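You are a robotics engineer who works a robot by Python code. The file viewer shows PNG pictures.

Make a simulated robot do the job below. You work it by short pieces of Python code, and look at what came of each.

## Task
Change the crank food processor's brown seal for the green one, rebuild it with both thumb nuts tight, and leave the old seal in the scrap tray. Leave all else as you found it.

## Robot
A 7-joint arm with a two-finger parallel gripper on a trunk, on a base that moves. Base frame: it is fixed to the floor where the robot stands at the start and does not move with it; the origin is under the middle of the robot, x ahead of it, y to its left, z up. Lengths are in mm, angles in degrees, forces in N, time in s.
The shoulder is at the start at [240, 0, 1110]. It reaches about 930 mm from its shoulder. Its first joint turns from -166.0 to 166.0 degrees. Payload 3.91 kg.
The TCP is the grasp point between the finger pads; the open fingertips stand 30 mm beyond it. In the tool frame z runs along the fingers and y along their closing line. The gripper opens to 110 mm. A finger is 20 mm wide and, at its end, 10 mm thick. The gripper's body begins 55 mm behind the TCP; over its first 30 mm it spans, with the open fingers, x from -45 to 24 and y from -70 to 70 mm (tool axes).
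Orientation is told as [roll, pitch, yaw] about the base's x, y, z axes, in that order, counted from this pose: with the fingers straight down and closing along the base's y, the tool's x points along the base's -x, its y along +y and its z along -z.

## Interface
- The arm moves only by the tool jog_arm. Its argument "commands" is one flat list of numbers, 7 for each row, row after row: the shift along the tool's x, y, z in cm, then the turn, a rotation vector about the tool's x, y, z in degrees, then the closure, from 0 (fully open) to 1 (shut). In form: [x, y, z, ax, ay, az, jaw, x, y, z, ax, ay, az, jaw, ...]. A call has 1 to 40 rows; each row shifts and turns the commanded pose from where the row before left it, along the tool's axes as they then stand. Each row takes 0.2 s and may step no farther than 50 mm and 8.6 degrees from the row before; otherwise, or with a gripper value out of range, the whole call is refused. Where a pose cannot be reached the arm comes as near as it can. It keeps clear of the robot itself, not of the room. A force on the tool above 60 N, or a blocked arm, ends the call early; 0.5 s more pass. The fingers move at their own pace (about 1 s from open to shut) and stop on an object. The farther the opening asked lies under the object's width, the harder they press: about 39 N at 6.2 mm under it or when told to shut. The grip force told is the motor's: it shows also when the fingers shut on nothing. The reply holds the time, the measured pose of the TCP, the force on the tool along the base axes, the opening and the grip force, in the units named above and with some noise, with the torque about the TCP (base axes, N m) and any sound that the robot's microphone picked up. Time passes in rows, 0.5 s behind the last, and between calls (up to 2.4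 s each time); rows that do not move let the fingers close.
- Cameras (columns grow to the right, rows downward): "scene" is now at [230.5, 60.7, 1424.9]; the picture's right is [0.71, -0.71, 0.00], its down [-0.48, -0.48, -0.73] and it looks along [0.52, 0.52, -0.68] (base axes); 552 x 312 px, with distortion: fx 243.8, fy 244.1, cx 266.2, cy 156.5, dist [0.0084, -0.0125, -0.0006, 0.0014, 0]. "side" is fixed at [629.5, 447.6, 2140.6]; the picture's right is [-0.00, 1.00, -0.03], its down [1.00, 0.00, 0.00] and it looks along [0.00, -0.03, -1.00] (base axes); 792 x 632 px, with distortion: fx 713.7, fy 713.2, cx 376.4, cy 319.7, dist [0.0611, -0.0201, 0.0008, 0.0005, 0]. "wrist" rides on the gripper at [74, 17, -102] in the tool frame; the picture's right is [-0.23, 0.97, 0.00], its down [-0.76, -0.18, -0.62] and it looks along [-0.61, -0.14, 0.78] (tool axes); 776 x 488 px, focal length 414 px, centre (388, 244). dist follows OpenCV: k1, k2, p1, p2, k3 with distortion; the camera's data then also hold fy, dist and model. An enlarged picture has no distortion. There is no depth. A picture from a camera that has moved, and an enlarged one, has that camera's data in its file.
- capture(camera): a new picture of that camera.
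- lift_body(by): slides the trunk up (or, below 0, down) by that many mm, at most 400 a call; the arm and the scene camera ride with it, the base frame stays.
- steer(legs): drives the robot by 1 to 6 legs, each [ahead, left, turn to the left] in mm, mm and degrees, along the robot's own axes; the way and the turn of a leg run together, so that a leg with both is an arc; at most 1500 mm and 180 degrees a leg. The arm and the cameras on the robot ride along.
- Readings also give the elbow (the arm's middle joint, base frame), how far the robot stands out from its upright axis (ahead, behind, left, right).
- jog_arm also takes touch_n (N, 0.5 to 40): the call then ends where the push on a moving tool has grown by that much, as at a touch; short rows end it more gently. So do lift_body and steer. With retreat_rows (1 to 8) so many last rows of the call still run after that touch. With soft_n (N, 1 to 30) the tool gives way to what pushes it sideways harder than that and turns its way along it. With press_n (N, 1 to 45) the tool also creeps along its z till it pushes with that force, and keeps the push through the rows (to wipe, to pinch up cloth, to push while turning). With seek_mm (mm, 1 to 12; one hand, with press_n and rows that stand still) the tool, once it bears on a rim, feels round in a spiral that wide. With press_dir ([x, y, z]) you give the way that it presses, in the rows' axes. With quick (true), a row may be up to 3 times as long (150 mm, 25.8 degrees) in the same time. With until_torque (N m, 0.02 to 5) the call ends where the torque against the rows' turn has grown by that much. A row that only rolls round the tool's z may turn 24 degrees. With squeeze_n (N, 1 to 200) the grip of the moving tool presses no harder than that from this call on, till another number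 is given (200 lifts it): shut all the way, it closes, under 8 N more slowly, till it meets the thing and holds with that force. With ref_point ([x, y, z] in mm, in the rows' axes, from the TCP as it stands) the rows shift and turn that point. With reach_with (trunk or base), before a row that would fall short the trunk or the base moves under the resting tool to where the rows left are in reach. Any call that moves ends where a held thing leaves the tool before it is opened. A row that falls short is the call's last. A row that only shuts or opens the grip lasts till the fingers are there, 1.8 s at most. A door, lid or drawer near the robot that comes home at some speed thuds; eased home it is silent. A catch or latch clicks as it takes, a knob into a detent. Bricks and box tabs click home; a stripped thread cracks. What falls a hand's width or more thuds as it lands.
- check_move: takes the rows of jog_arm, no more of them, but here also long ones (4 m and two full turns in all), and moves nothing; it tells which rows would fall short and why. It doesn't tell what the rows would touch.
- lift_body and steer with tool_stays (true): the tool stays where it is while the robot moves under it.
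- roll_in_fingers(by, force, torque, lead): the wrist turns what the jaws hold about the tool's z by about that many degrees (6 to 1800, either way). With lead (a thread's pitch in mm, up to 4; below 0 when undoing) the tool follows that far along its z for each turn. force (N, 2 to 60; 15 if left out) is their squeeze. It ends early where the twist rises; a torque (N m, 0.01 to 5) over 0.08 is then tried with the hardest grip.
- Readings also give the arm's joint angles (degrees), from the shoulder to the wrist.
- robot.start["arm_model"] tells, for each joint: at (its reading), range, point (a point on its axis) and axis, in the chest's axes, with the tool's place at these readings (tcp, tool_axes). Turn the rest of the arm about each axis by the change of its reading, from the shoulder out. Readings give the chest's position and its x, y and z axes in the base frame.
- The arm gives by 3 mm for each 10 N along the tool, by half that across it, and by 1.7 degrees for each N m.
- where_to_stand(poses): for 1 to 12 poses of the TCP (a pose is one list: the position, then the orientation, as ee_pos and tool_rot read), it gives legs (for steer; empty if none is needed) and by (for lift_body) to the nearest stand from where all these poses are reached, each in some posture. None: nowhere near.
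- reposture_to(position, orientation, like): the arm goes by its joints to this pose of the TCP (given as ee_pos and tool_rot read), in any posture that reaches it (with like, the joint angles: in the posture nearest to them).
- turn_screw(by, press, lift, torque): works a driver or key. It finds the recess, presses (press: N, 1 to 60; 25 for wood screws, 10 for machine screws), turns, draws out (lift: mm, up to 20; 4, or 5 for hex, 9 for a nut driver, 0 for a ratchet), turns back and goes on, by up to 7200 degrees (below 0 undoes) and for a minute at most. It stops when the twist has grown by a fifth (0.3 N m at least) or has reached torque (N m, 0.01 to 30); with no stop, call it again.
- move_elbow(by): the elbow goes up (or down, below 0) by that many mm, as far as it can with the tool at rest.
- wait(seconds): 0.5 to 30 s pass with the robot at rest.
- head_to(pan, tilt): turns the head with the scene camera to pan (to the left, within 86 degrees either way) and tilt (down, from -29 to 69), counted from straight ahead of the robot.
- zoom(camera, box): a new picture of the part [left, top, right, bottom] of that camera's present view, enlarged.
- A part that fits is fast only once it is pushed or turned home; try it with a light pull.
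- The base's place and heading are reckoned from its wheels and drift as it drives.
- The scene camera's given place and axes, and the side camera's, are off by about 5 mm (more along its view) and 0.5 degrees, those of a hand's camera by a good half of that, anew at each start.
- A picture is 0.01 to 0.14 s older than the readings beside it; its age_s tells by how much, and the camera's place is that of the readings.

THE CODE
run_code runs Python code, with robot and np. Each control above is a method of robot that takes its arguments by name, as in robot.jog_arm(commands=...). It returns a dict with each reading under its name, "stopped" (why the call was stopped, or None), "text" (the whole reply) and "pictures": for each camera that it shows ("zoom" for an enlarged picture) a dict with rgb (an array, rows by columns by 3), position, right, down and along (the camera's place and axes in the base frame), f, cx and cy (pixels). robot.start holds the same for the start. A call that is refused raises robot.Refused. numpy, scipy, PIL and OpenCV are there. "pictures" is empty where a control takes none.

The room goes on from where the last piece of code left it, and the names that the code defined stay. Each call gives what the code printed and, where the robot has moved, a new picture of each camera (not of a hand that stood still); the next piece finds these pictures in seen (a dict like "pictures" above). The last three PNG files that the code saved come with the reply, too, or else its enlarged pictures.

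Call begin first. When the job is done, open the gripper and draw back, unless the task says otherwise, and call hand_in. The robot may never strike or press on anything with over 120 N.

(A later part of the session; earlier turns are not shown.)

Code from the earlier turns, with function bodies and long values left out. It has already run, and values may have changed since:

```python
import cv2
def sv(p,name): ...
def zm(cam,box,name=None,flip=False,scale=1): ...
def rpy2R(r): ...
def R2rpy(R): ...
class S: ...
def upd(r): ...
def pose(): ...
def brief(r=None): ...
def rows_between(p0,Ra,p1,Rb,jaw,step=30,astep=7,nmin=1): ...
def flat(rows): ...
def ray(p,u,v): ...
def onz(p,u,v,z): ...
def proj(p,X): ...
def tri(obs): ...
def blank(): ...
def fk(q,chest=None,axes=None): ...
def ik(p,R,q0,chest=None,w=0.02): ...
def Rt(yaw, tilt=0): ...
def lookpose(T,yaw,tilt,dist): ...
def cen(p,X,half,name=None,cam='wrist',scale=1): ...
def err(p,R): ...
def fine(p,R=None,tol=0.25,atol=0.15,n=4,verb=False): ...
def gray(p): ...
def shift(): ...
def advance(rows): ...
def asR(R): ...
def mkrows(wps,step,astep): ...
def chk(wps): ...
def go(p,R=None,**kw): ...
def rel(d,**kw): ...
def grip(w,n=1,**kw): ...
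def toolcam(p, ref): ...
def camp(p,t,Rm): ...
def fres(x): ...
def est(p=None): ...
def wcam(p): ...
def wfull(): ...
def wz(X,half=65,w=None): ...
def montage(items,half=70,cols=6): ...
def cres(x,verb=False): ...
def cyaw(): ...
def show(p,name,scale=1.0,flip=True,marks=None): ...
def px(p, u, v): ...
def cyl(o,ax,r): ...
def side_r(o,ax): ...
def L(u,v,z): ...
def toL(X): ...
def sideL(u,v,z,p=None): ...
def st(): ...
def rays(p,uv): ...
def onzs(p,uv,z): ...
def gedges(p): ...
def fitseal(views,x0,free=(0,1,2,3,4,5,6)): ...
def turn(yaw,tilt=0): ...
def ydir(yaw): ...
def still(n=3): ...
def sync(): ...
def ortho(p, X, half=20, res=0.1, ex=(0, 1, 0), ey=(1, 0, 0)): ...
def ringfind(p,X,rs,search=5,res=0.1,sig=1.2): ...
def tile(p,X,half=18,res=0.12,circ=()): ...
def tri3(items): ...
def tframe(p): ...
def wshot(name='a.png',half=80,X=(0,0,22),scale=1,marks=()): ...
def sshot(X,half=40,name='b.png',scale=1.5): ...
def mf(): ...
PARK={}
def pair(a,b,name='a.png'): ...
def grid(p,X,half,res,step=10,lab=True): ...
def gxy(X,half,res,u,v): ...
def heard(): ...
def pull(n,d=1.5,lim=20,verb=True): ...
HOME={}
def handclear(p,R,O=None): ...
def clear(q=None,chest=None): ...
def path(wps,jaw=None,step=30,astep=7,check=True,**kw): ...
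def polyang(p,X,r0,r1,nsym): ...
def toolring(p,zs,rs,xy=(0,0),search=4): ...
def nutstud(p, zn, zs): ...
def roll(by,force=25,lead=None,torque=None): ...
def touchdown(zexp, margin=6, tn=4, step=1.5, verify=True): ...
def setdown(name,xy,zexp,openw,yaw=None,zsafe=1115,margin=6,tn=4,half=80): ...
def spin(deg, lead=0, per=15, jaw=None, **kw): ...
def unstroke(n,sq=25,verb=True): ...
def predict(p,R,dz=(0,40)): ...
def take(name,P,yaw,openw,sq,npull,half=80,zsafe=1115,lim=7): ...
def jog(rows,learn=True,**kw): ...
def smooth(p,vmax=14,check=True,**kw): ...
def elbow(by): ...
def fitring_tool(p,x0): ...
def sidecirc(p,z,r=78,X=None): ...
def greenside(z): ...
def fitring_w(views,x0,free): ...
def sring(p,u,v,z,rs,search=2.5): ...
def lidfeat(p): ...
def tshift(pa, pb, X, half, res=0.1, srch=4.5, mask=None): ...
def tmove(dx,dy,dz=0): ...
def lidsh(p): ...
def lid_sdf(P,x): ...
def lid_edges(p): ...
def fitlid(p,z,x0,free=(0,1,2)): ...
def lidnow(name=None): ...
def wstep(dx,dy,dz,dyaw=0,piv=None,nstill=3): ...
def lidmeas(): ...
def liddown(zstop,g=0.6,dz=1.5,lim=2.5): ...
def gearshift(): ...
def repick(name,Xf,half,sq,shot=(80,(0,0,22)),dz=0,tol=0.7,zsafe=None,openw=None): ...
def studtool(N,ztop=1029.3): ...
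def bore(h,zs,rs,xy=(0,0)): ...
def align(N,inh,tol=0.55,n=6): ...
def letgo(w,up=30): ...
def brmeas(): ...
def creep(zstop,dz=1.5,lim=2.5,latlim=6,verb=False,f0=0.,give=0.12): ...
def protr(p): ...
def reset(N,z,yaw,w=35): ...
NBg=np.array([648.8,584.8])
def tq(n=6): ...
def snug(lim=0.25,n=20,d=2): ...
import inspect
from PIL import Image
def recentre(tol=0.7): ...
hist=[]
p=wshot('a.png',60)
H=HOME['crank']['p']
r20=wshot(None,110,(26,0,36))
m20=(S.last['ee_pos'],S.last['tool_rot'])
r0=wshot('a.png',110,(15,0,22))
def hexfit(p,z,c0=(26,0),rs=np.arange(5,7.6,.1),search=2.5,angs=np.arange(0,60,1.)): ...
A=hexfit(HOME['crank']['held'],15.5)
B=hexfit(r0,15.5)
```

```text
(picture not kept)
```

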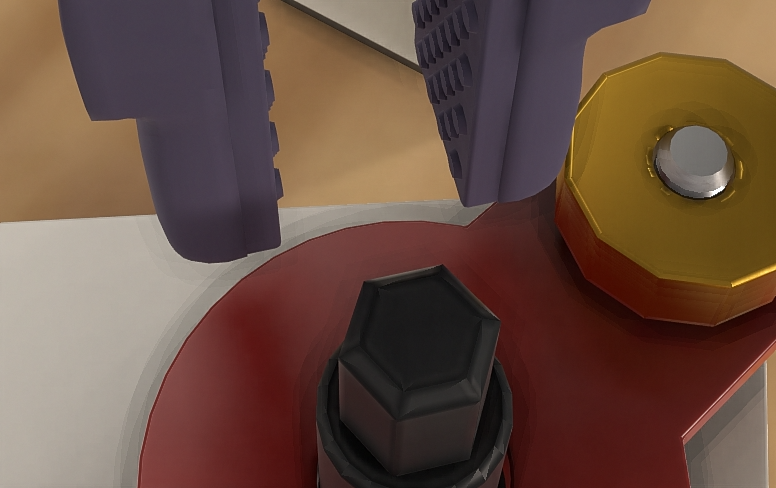

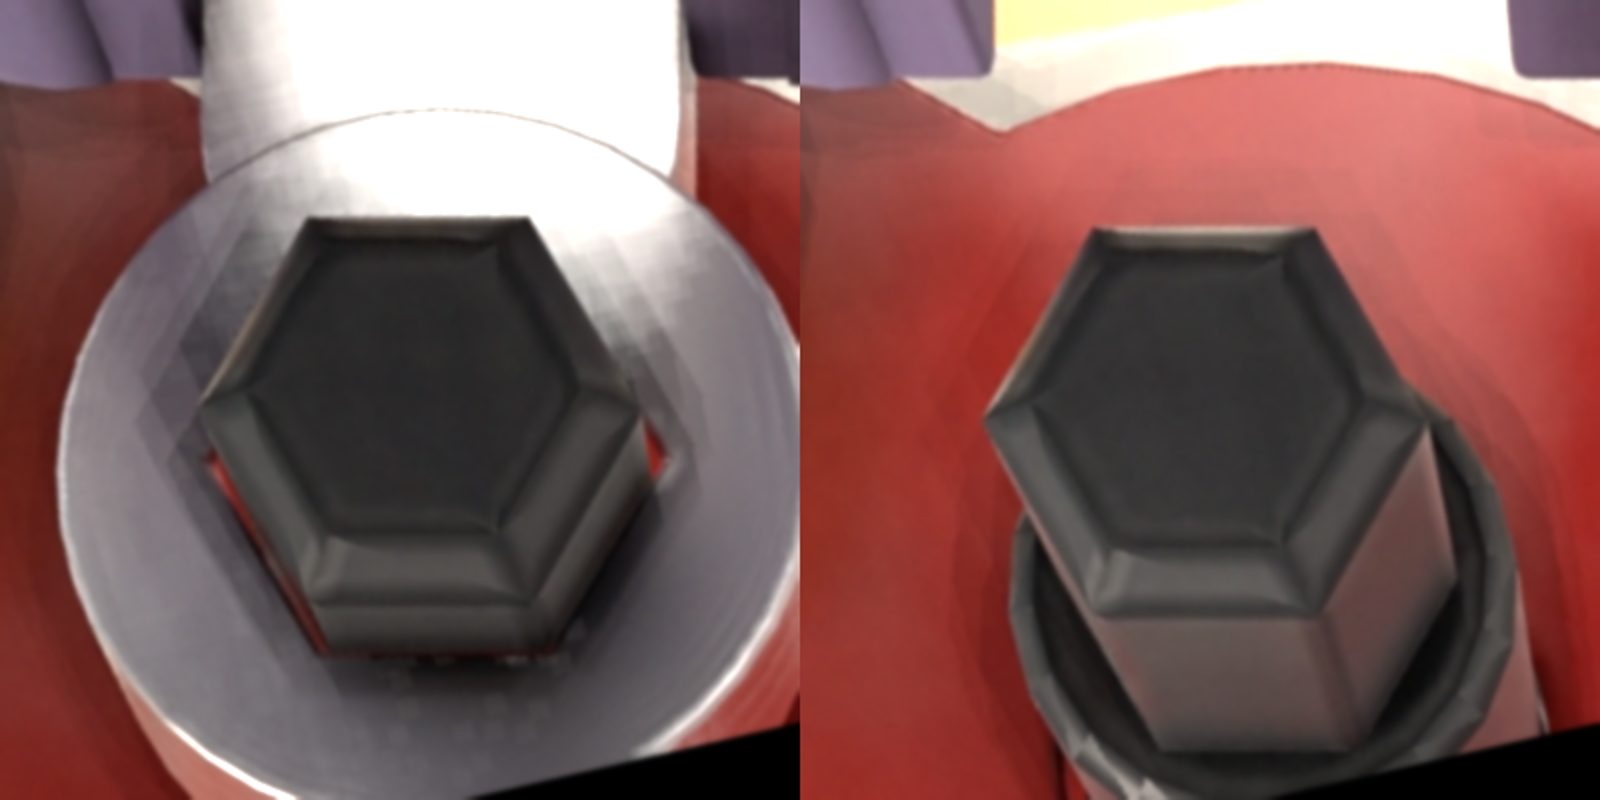

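```python
blank()
rel([0,0,20],step=8); go([S.cp[0],S.cp[1],1125],step=20); go([555.4,330,1125],Rt(-45.4)); go([555.4,-60.1,1125]); print(clear()); grip(30)
go([555.4,-60.1,1000],step=25); print(clear()); go([555.4,-60.1,945],step=15); still(2); print(clear(),S.last['ee_pos'],S.last['joints'] if 'joints' in S.last else S.last.keys())
a=wshot('a.png',130,(5,0,57)); q=tframe(a)
print(ringfind(q,np.array([26,0,57.]),np.arange(11,12.6,.1),5))
Image.fromarray(ortho(q,np.array([10,0,57.]),32,.08)).save('b.png')
```

```text
[218, 278]
[155, 278]
[127, 278] [553.3, -60.2, 945.2] dict_keys(['stopped', 'text', 'time_s', 'ee_pos', 'tool_rot', 'ft_force', 'mean force', 'moment', 'grip_width', 'finger_force', 'joint angles', 'elbow', "joints allow a turn about the tool's z of", 'trunk travel left (down, up)', 'robot x, y, heading', 'stands out', 'chest position', 'chest axes', 'head pan, tilt', 'pictures'])
(array([25.2,  1.8, 57. ]), 12.199999999999996, 0.7102092786824623)
at 1507 s; pictures: scene, wrist, side, z.png, a.png, b.png
```

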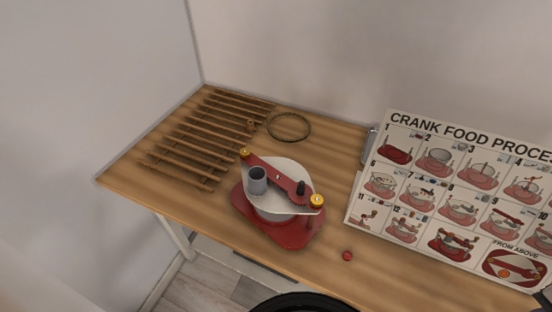

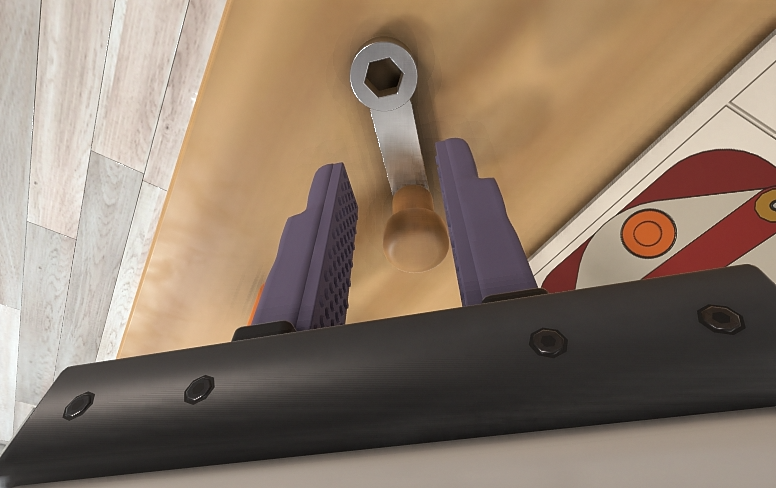

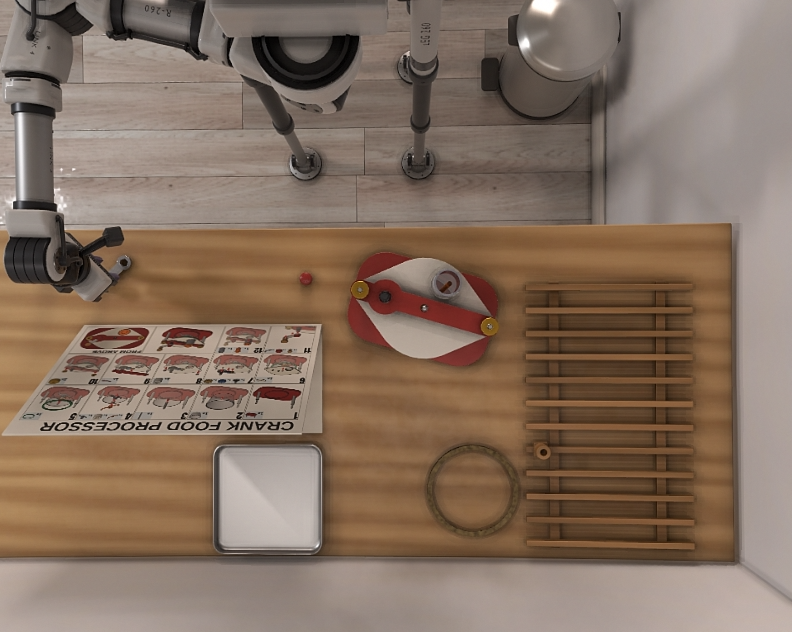

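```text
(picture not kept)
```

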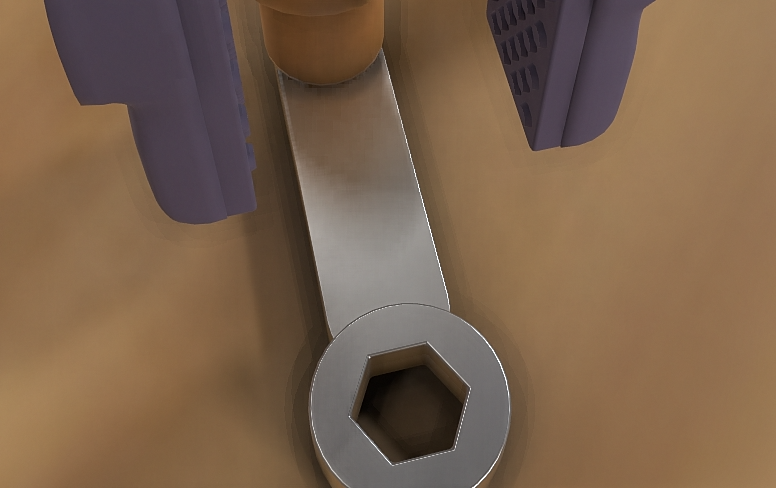

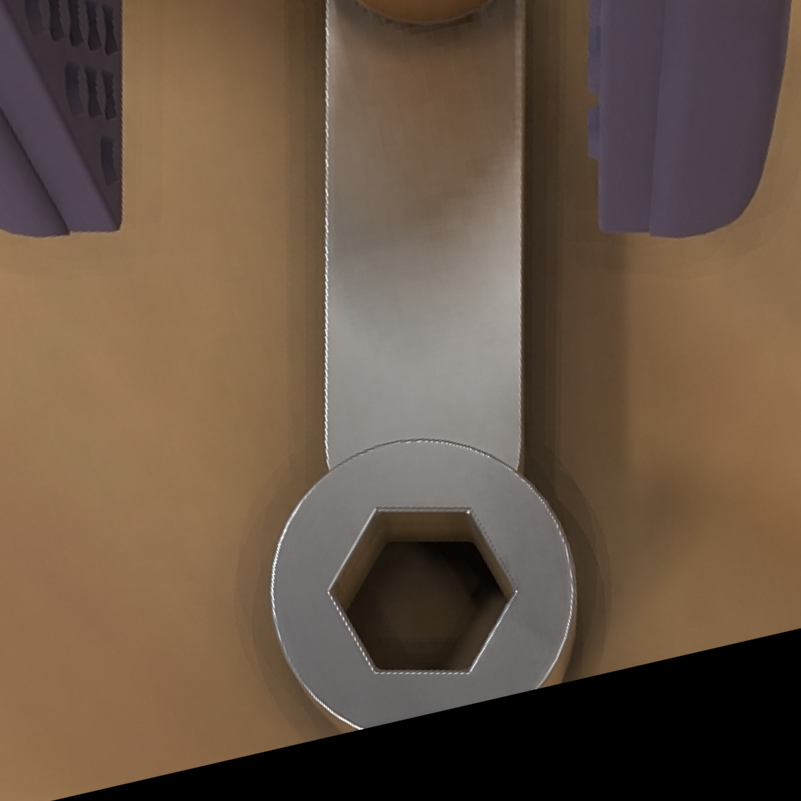

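```python
blank()
def hub(p,z=22.2,c=(26,0)):
    return ringfind(tframe(p),np.array([c[0],c[1],z]),np.arange(11.3,12.8,.05),4)
print('orig',hub(HOME['crank']['held']))
go([555.4,-60.1,925],step=8); go([555.4,-60.1,914],step=3,touch_n=6); still(2); print(S.ok,S.last['ee_pos'],mf())
a=wshot('a.png',110,(15,0,22)); print(hub(a))
```

```text
orig (array([25.5,  0.2, 22.2]), 11.700000000000006, 0.6744037562643336)
True [553.4, -60.1, 916.1] [0.12 0.35 0.02]
(array([27.1,  1.3, 22.2]), 11.700000000000006, 0.6720014866065458)
at 1509 s; pictures: scene, wrist, side, z.png, a.png
```

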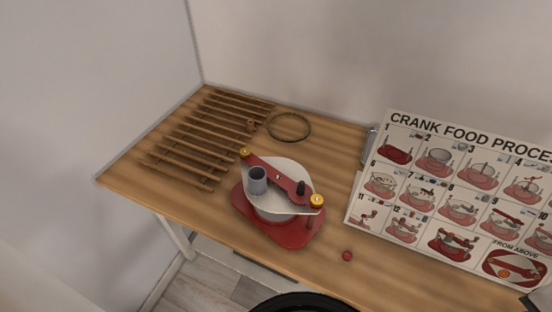

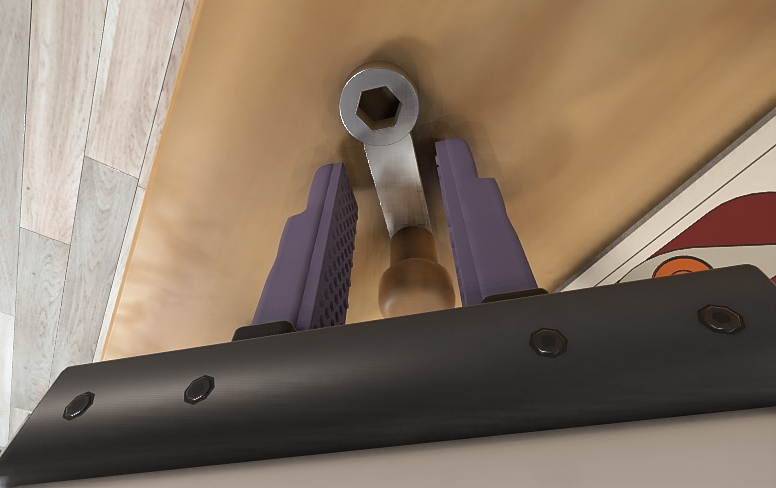

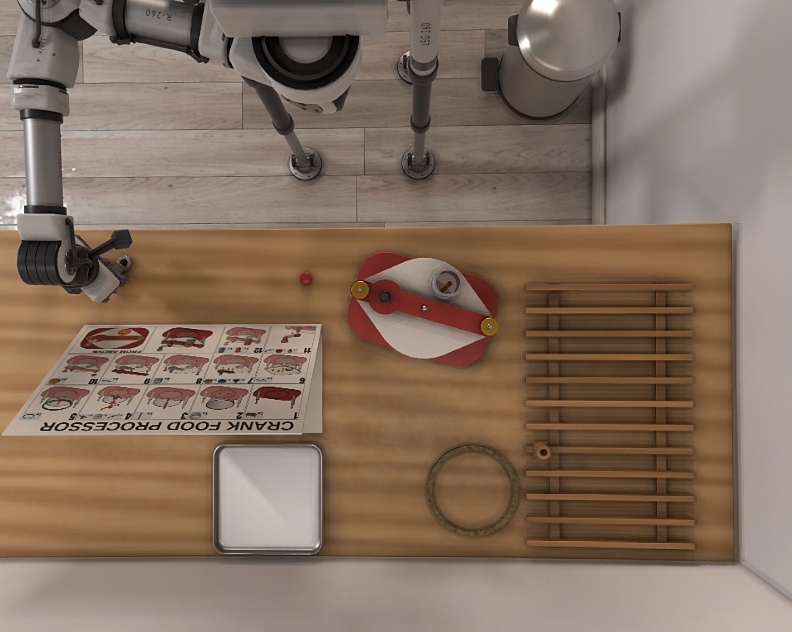

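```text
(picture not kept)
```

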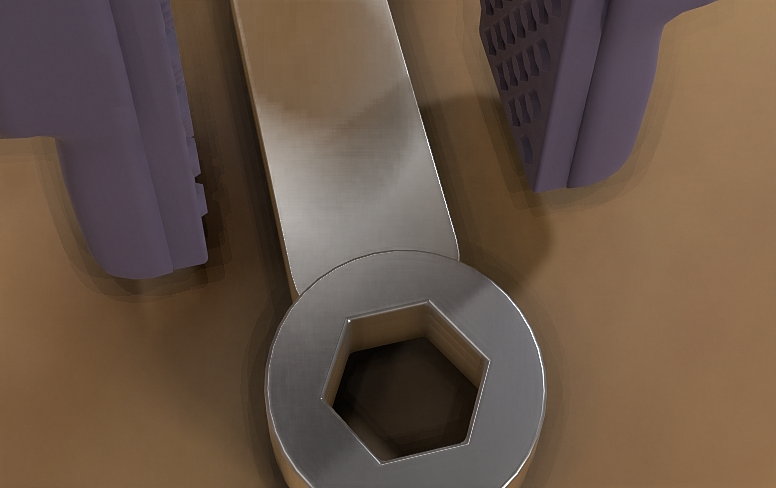

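```python
blank()
tmove(0.8,1.0,2.3); print(S.last['ee_pos'],mf()); a=wshot(None,110,(15,0,22)); print(hub(a))
grip(0,1,squeeze_n=30); still(); print(S.last['grip_width'],S.last['ee_pos'],mf()); zgc=S.last['ee_pos'][2]
rel([0,0,10],step=4); rel([0,0,25],step=12); still(2)
ch=wshot('a.png',110,(15,0,22)); print(hub(ch),S.last['grip_width'])
A=ortho(tframe(HOME['crank']['held']),np.array([22,0,22.2]),15,.04); B=ortho(tframe(ch),np.array([22,0,22.2]),15,.04)
Image.fromarray(np.hstack([A,B])).save('b.png')
```

```text
[553.9, -59.5, 912.8] [0.07 0.32 0.17]
(array([24.9,  0.5, 22.2]), 12.00000000000001, 0.7918962261564408)
14.9 [554.3, -58.8, 915.3] [-0.11  0.01 -0.02]
(array([25.3,  0.4, 22.2]), 11.90000000000001, 0.734747357610586) 14.9
at 1515 s; pictures: scene, wrist, side, z.png, a.png, b.png
```

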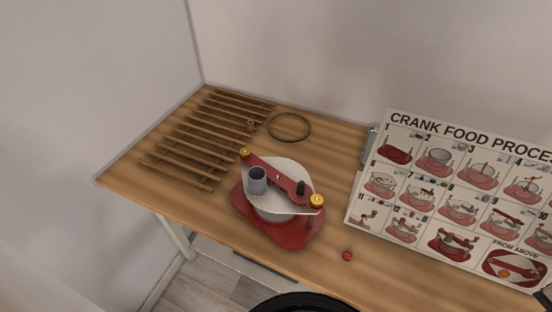

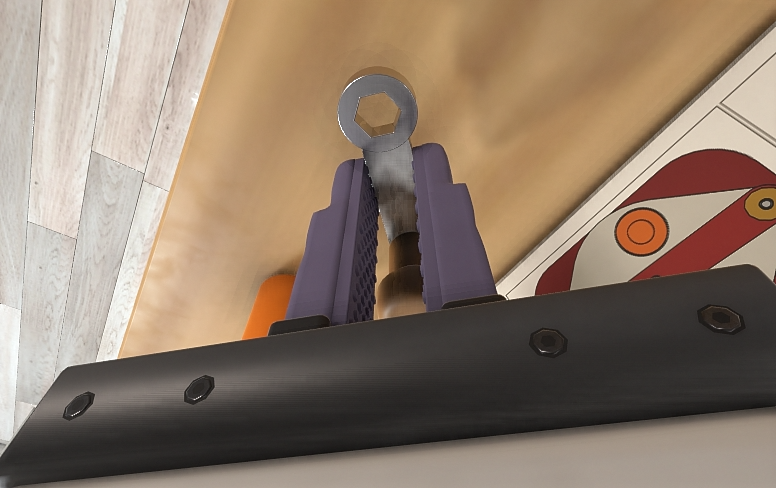

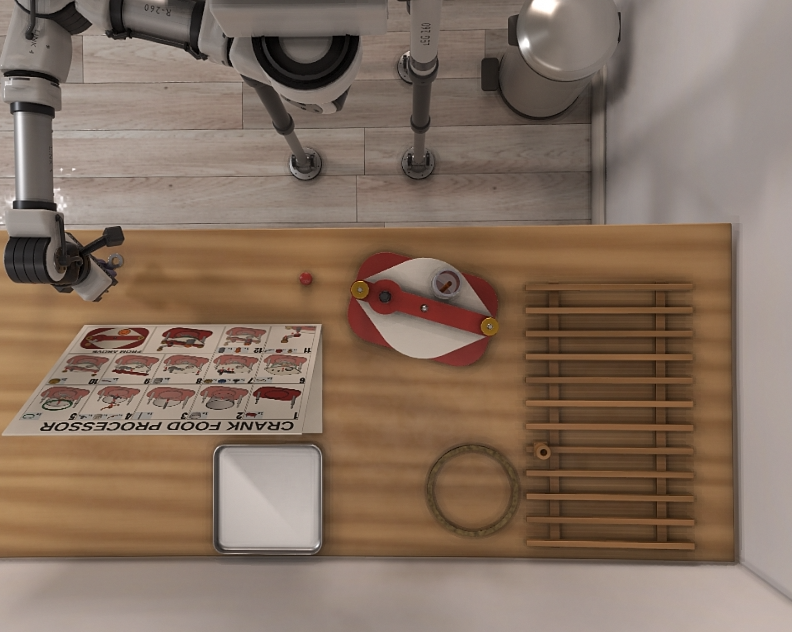

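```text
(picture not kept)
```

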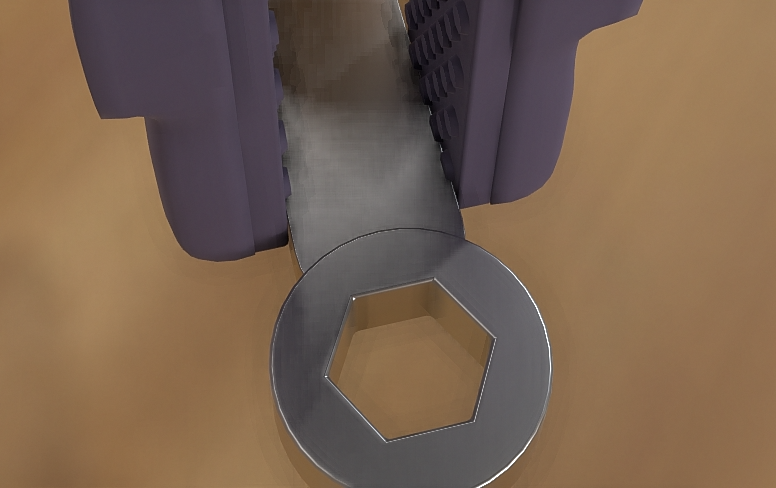

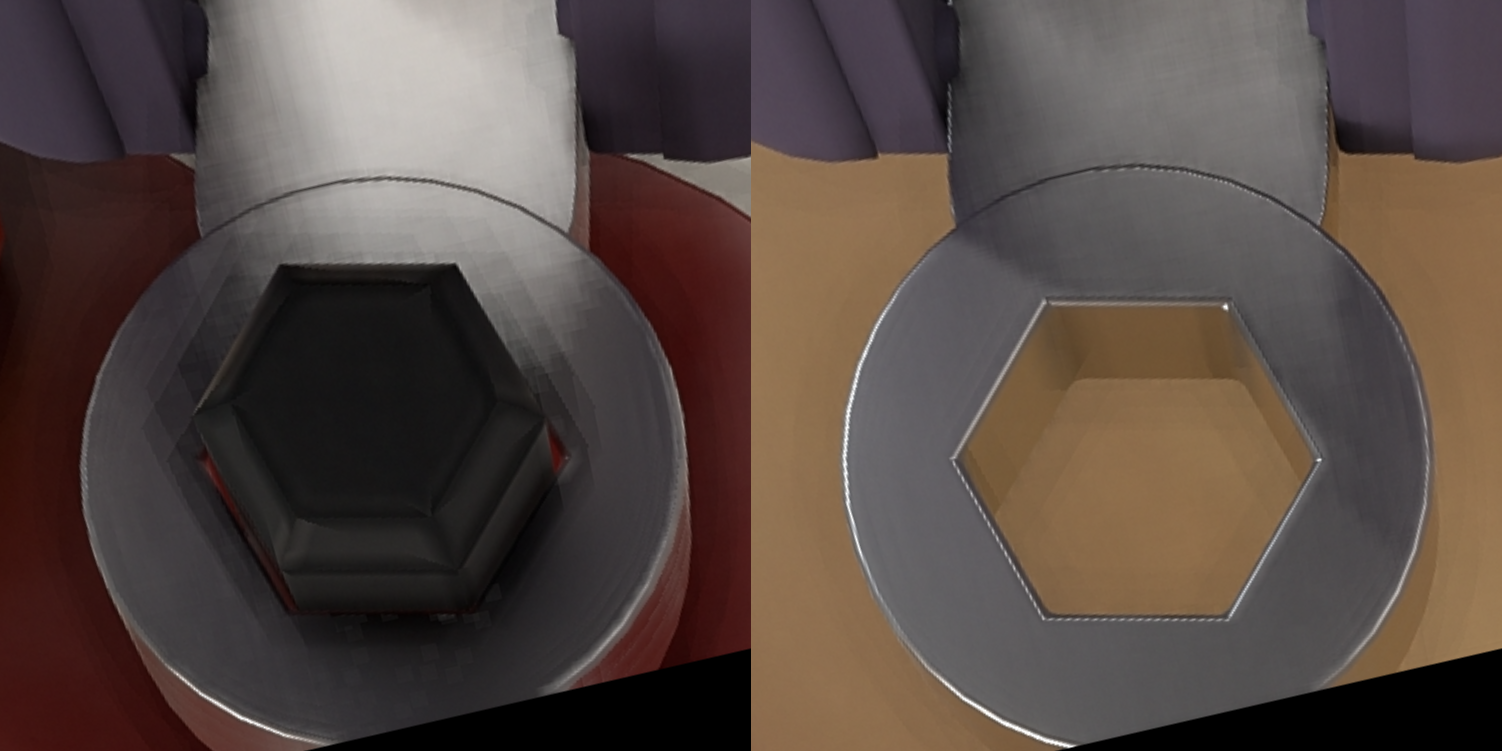

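```python
blank()
go([S.cp[0],S.cp[1],1125],step=25); go([555.4,330,1125],Rt(-45.2)); go([H[0],H[1],1125]); go(H+[0,0,35],step=10); go(H+[0,0,22],step=3,touch_n=5); still(3); print(S.ok,S.last['ee_pos'],S.last['tool_rot'],mf())
a=wshot('a.png',110,(26,0,36))
A=ortho(tframe(r20),np.array([26,0,36.]),15,.04); B=ortho(tframe(a),np.array([26,0,36.]),15,.04)
Image.fromarray(np.clip(np.hstack([A,B])*1.6,0,255).astype(np.uint8)).save('b.png')
```

```text
True [618.4, 403.5, 1086.0] [0.1, 0.2, -45.2] [-0.07 -0.17 -0.76]
at 1524 s; pictures: scene, wrist, side, z.png, a.png, b.png
```

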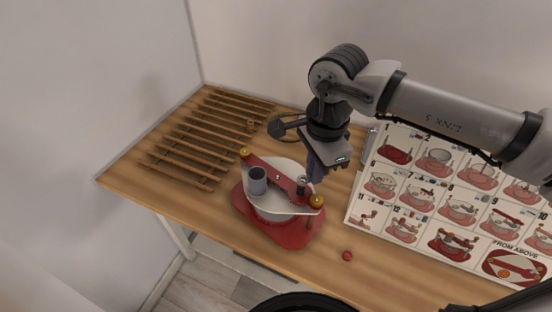

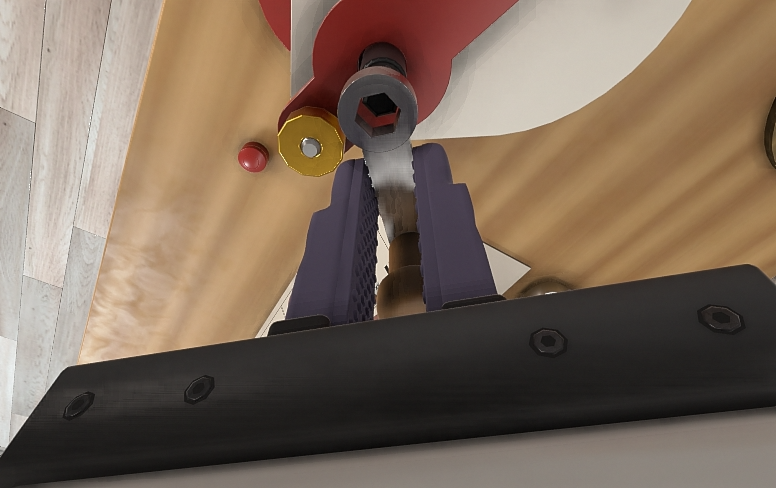

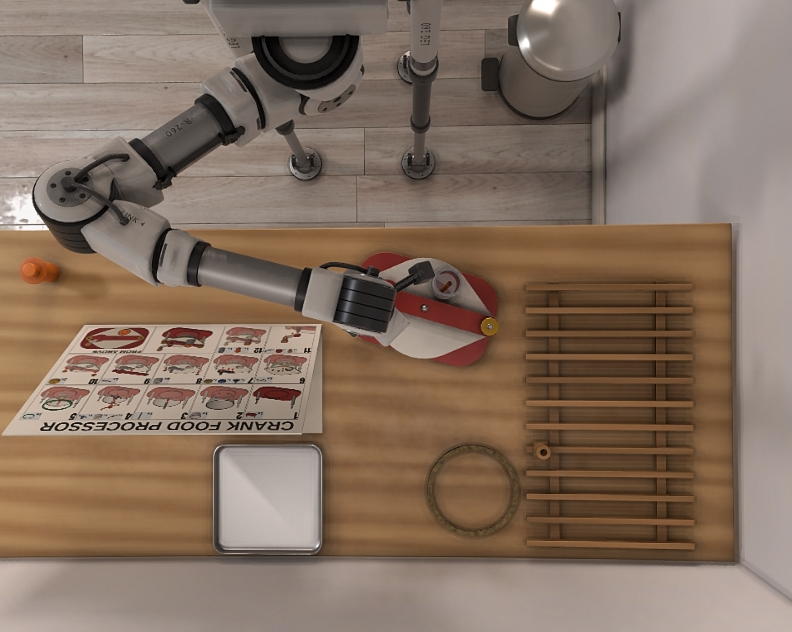

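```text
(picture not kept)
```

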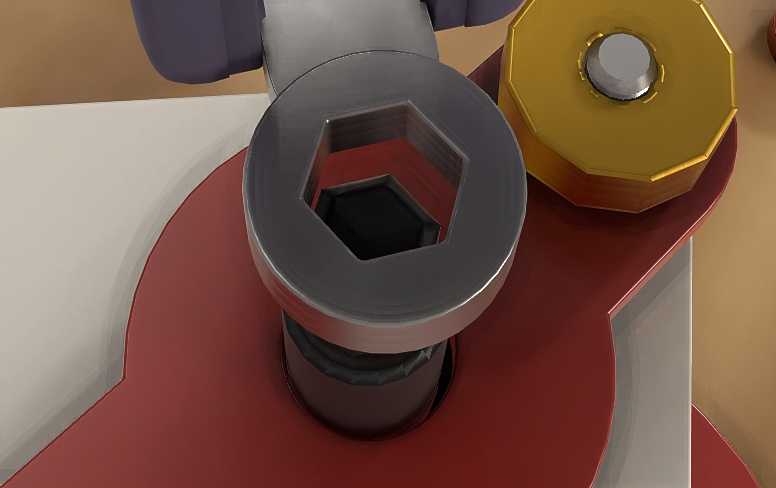

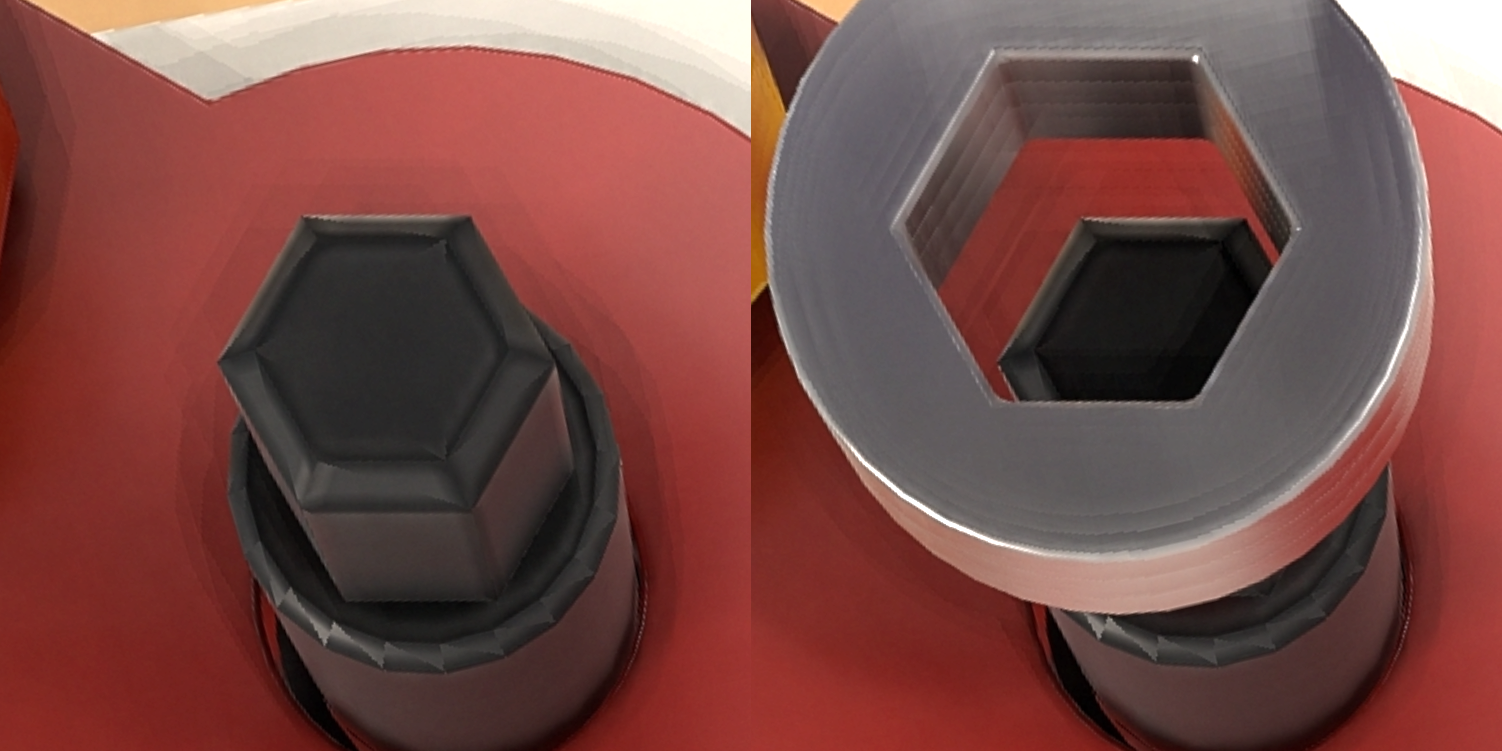

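```python
blank()
tmove(0.2,0.8,3); print(S.last['ee_pos'],mf())
a=wshot(None,110,(26,0,36)); A=ortho(tframe(a),np.array([26,0,33.]),12,.03)
tmove(0,0,1.5); print(S.last['ee_pos'],mf())
a=wshot(None,110,(26,0,36)); B=ortho(tframe(a),np.array([26,0,33.]),12,.03)
Image.fromarray(np.clip(np.hstack([A,B])*1.6,0,255).astype(np.uint8)).save('b.png')
```

```text
[619.7, 405.3, 1084.0] [ 0.15 -0.17 -0.79]
[617.6, 405.9, 1082.7] [ 0.36  0.5  -0.93]
at 1525 s; pictures: scene, wrist, side, z.png, b.png
```

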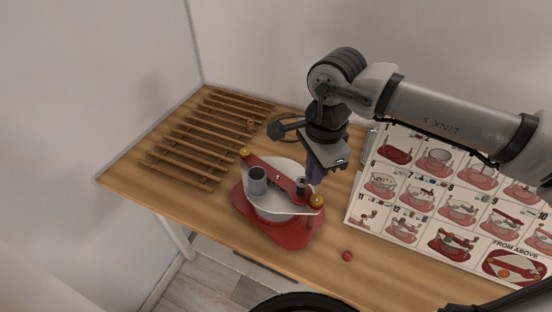

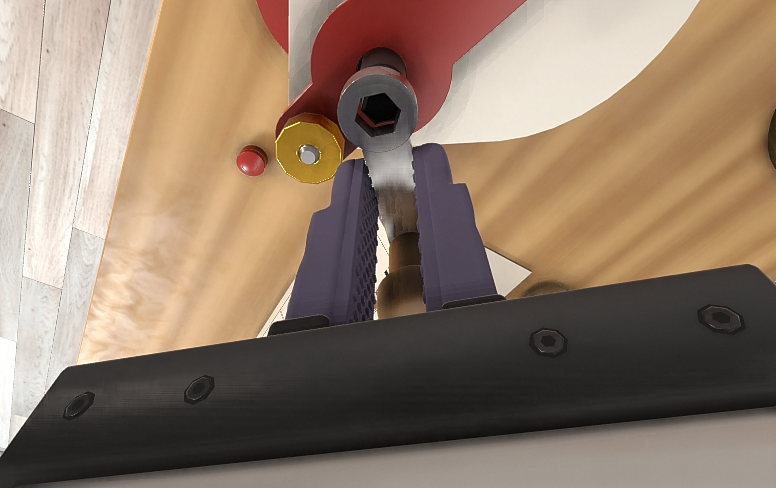

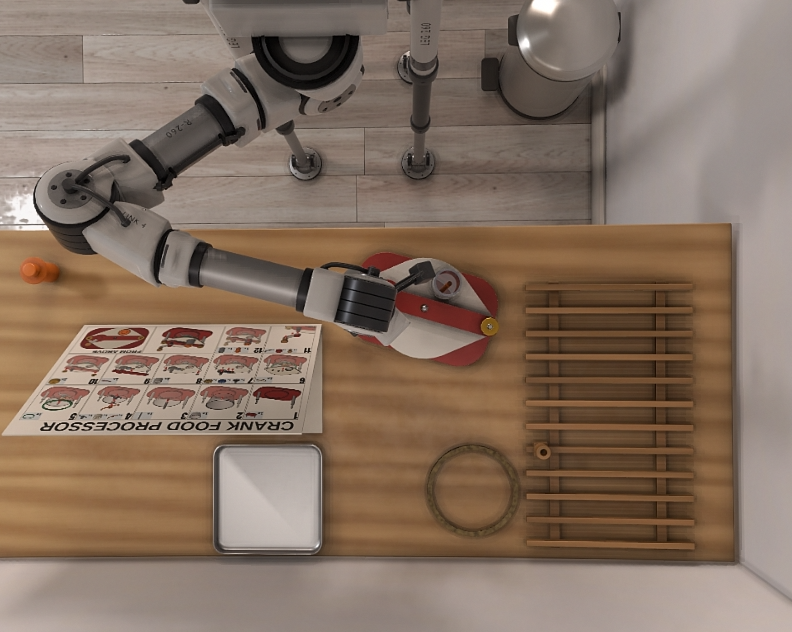

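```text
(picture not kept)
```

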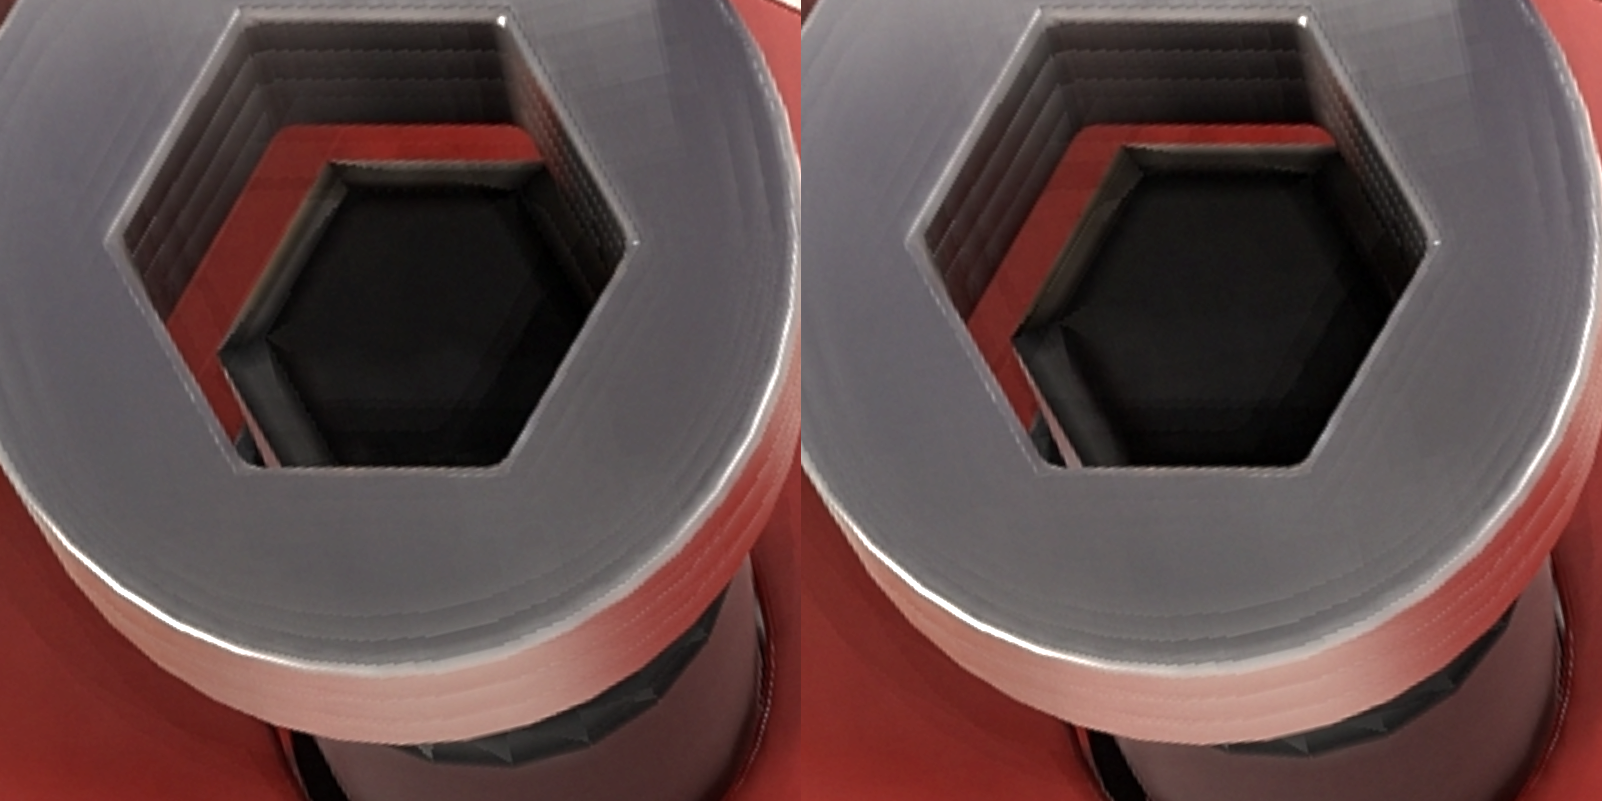

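```python
blank()
tmove(-0.5,0.7,0.5); print(S.last['ee_pos'],mf())
a=wshot(None,110,(26,0,36)); A=ortho(tframe(a),np.array([26,0,33.]),12,.03)
b=creep(1074,dz=1.2,lim=2.5,verb=True,f0=-0.8)
a=wshot(None,110,(26,0,36)); B=ortho(tframe(a),np.array([26,0,33.]),12,.03)
Image.fromarray(np.clip(np.hstack([A,B])*1.6,0,255).astype(np.uint8)).save('b.png')
```

```text
[619.6, 405.9, 1082.5] [-0.17  0.08 -0.52]
    [618.9, 406.2, 1080.3] [ 0.37  0.32 -0.71] []
    [619.4, 406.1, 1080.4] [ 0.24 -0.29 -0.78] []
    [620.0, 405.9, 1077.7] [ 0.04  0.03 -0.56] []
    [619.0, 405.6, 1077.7] [-0.22  0.   -0.67] []
    [620.3, 405.3, 1075.7] [ 0.15 -0.35 -0.59] []
    [619.1, 405.9, 1073.8] [ 0.26 -0.21 -0.76] []
    [620.3, 405.9, 1073.7] [ 0.23 -0.17 -0.85] []
at 1532 s; pictures: scene, wrist, side, z.png, b.png
```

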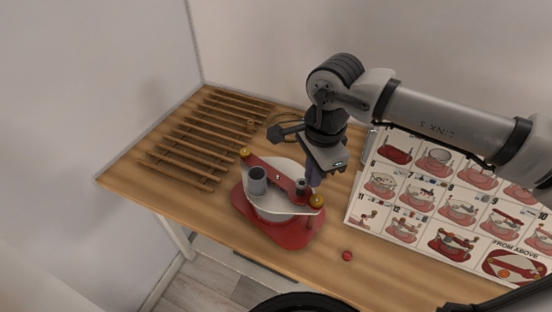

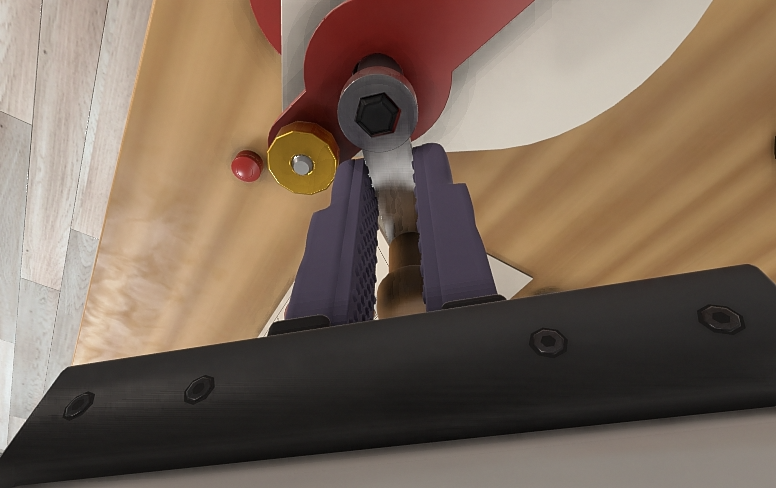

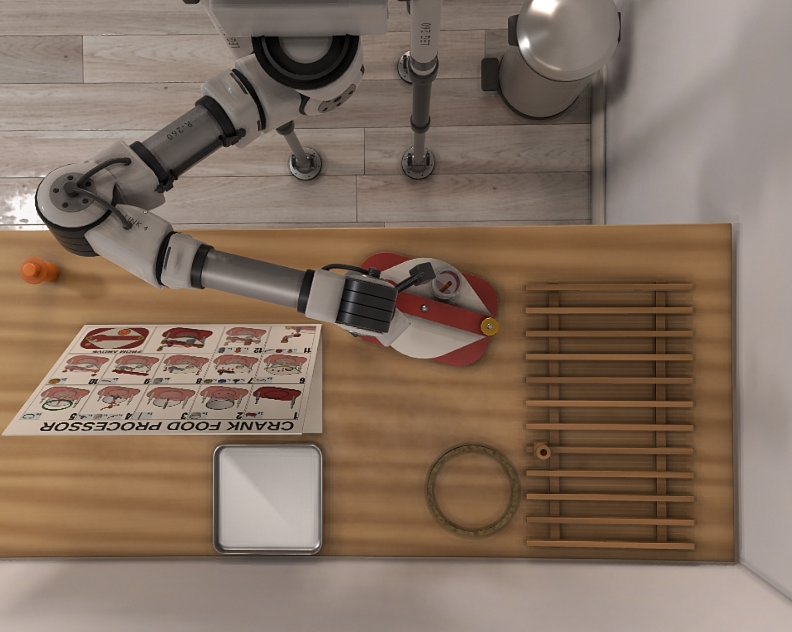

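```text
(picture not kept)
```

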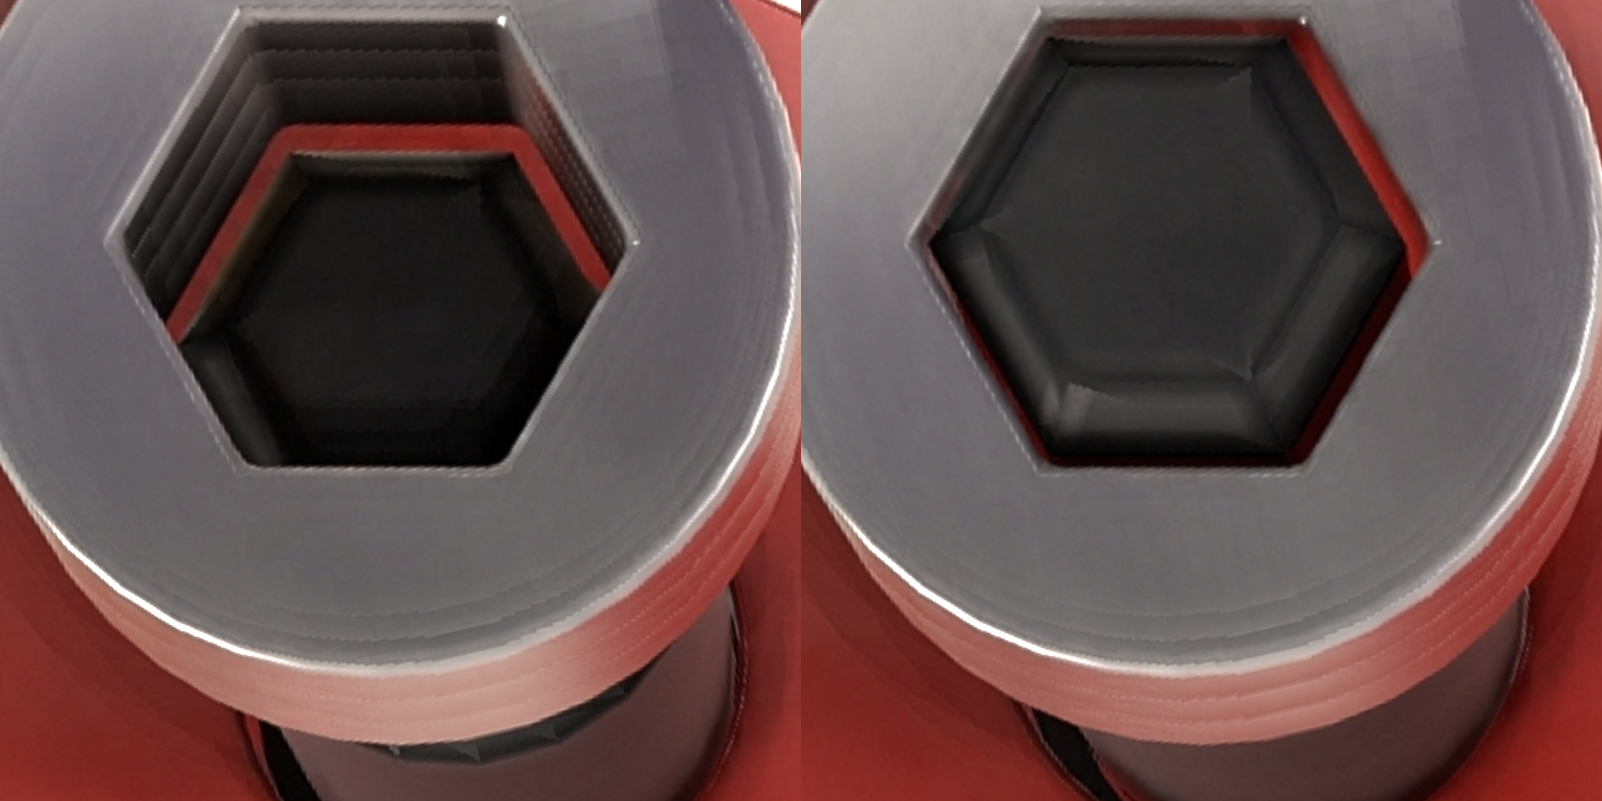

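```python
blank()
b=creep(1062,dz=1.0,lim=2.5,verb=True,f0=-0.7)
a=wshot(None,110,(15,0,22))
A=ortho(tframe(HOME['crank']['held']),np.array([22,0,22.2]),15,.04); B=ortho(tframe(a),np.array([22,0,22.2]),15,.04)
Image.fromarray(np.hstack([A,B])).save('b.png')
```

```text
[620.5, 405.4, 1072.0] [-0.14  0.28 -0.77] []
    [619.9, 405.9, 1070.7] [ 0.15  0.12 -0.62] []
    [620.6, 405.3, 1069.5] [ 0.05 -0.15 -0.96] []
    [620.6, 405.3, 1069.2] [ 0.23  0.27 -0.58] []
    [621.7, 404.5, 1068.6] [ 0.02 -0.08 -0.31] []
    [620.1, 404.1, 1066.2] [ 0.04 -0.06 -0.59] []
    [620.1, 404.1, 1066.2] [ 0.04 -0.1  -1.11] []
    [620.0, 404.5, 1065.8] [ 0.79 -0.14  1.41] []
    [620.0, 404.5, 1065.7] [0.16 0.05 2.65] []
  bears [620.0, 404.5, 1065.7] [0.16 0.05 2.65] [0.07, 0.04, -0.04]
at 1540 s; pictures: scene, wrist, side, z.png, b.png
```

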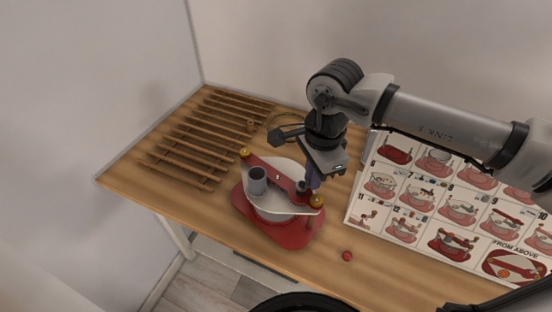

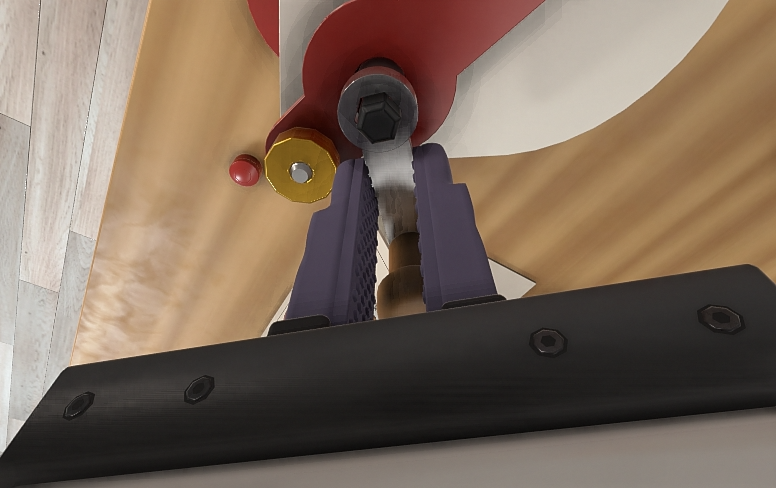

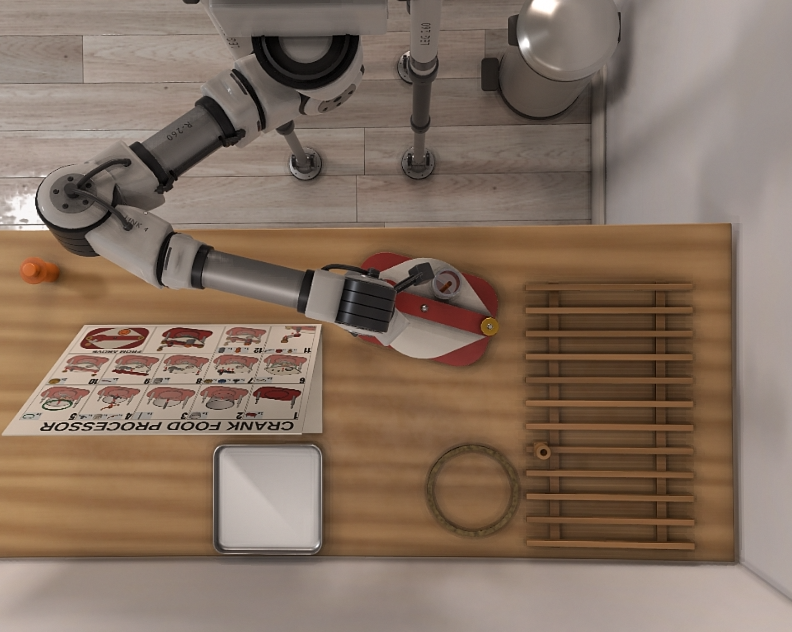

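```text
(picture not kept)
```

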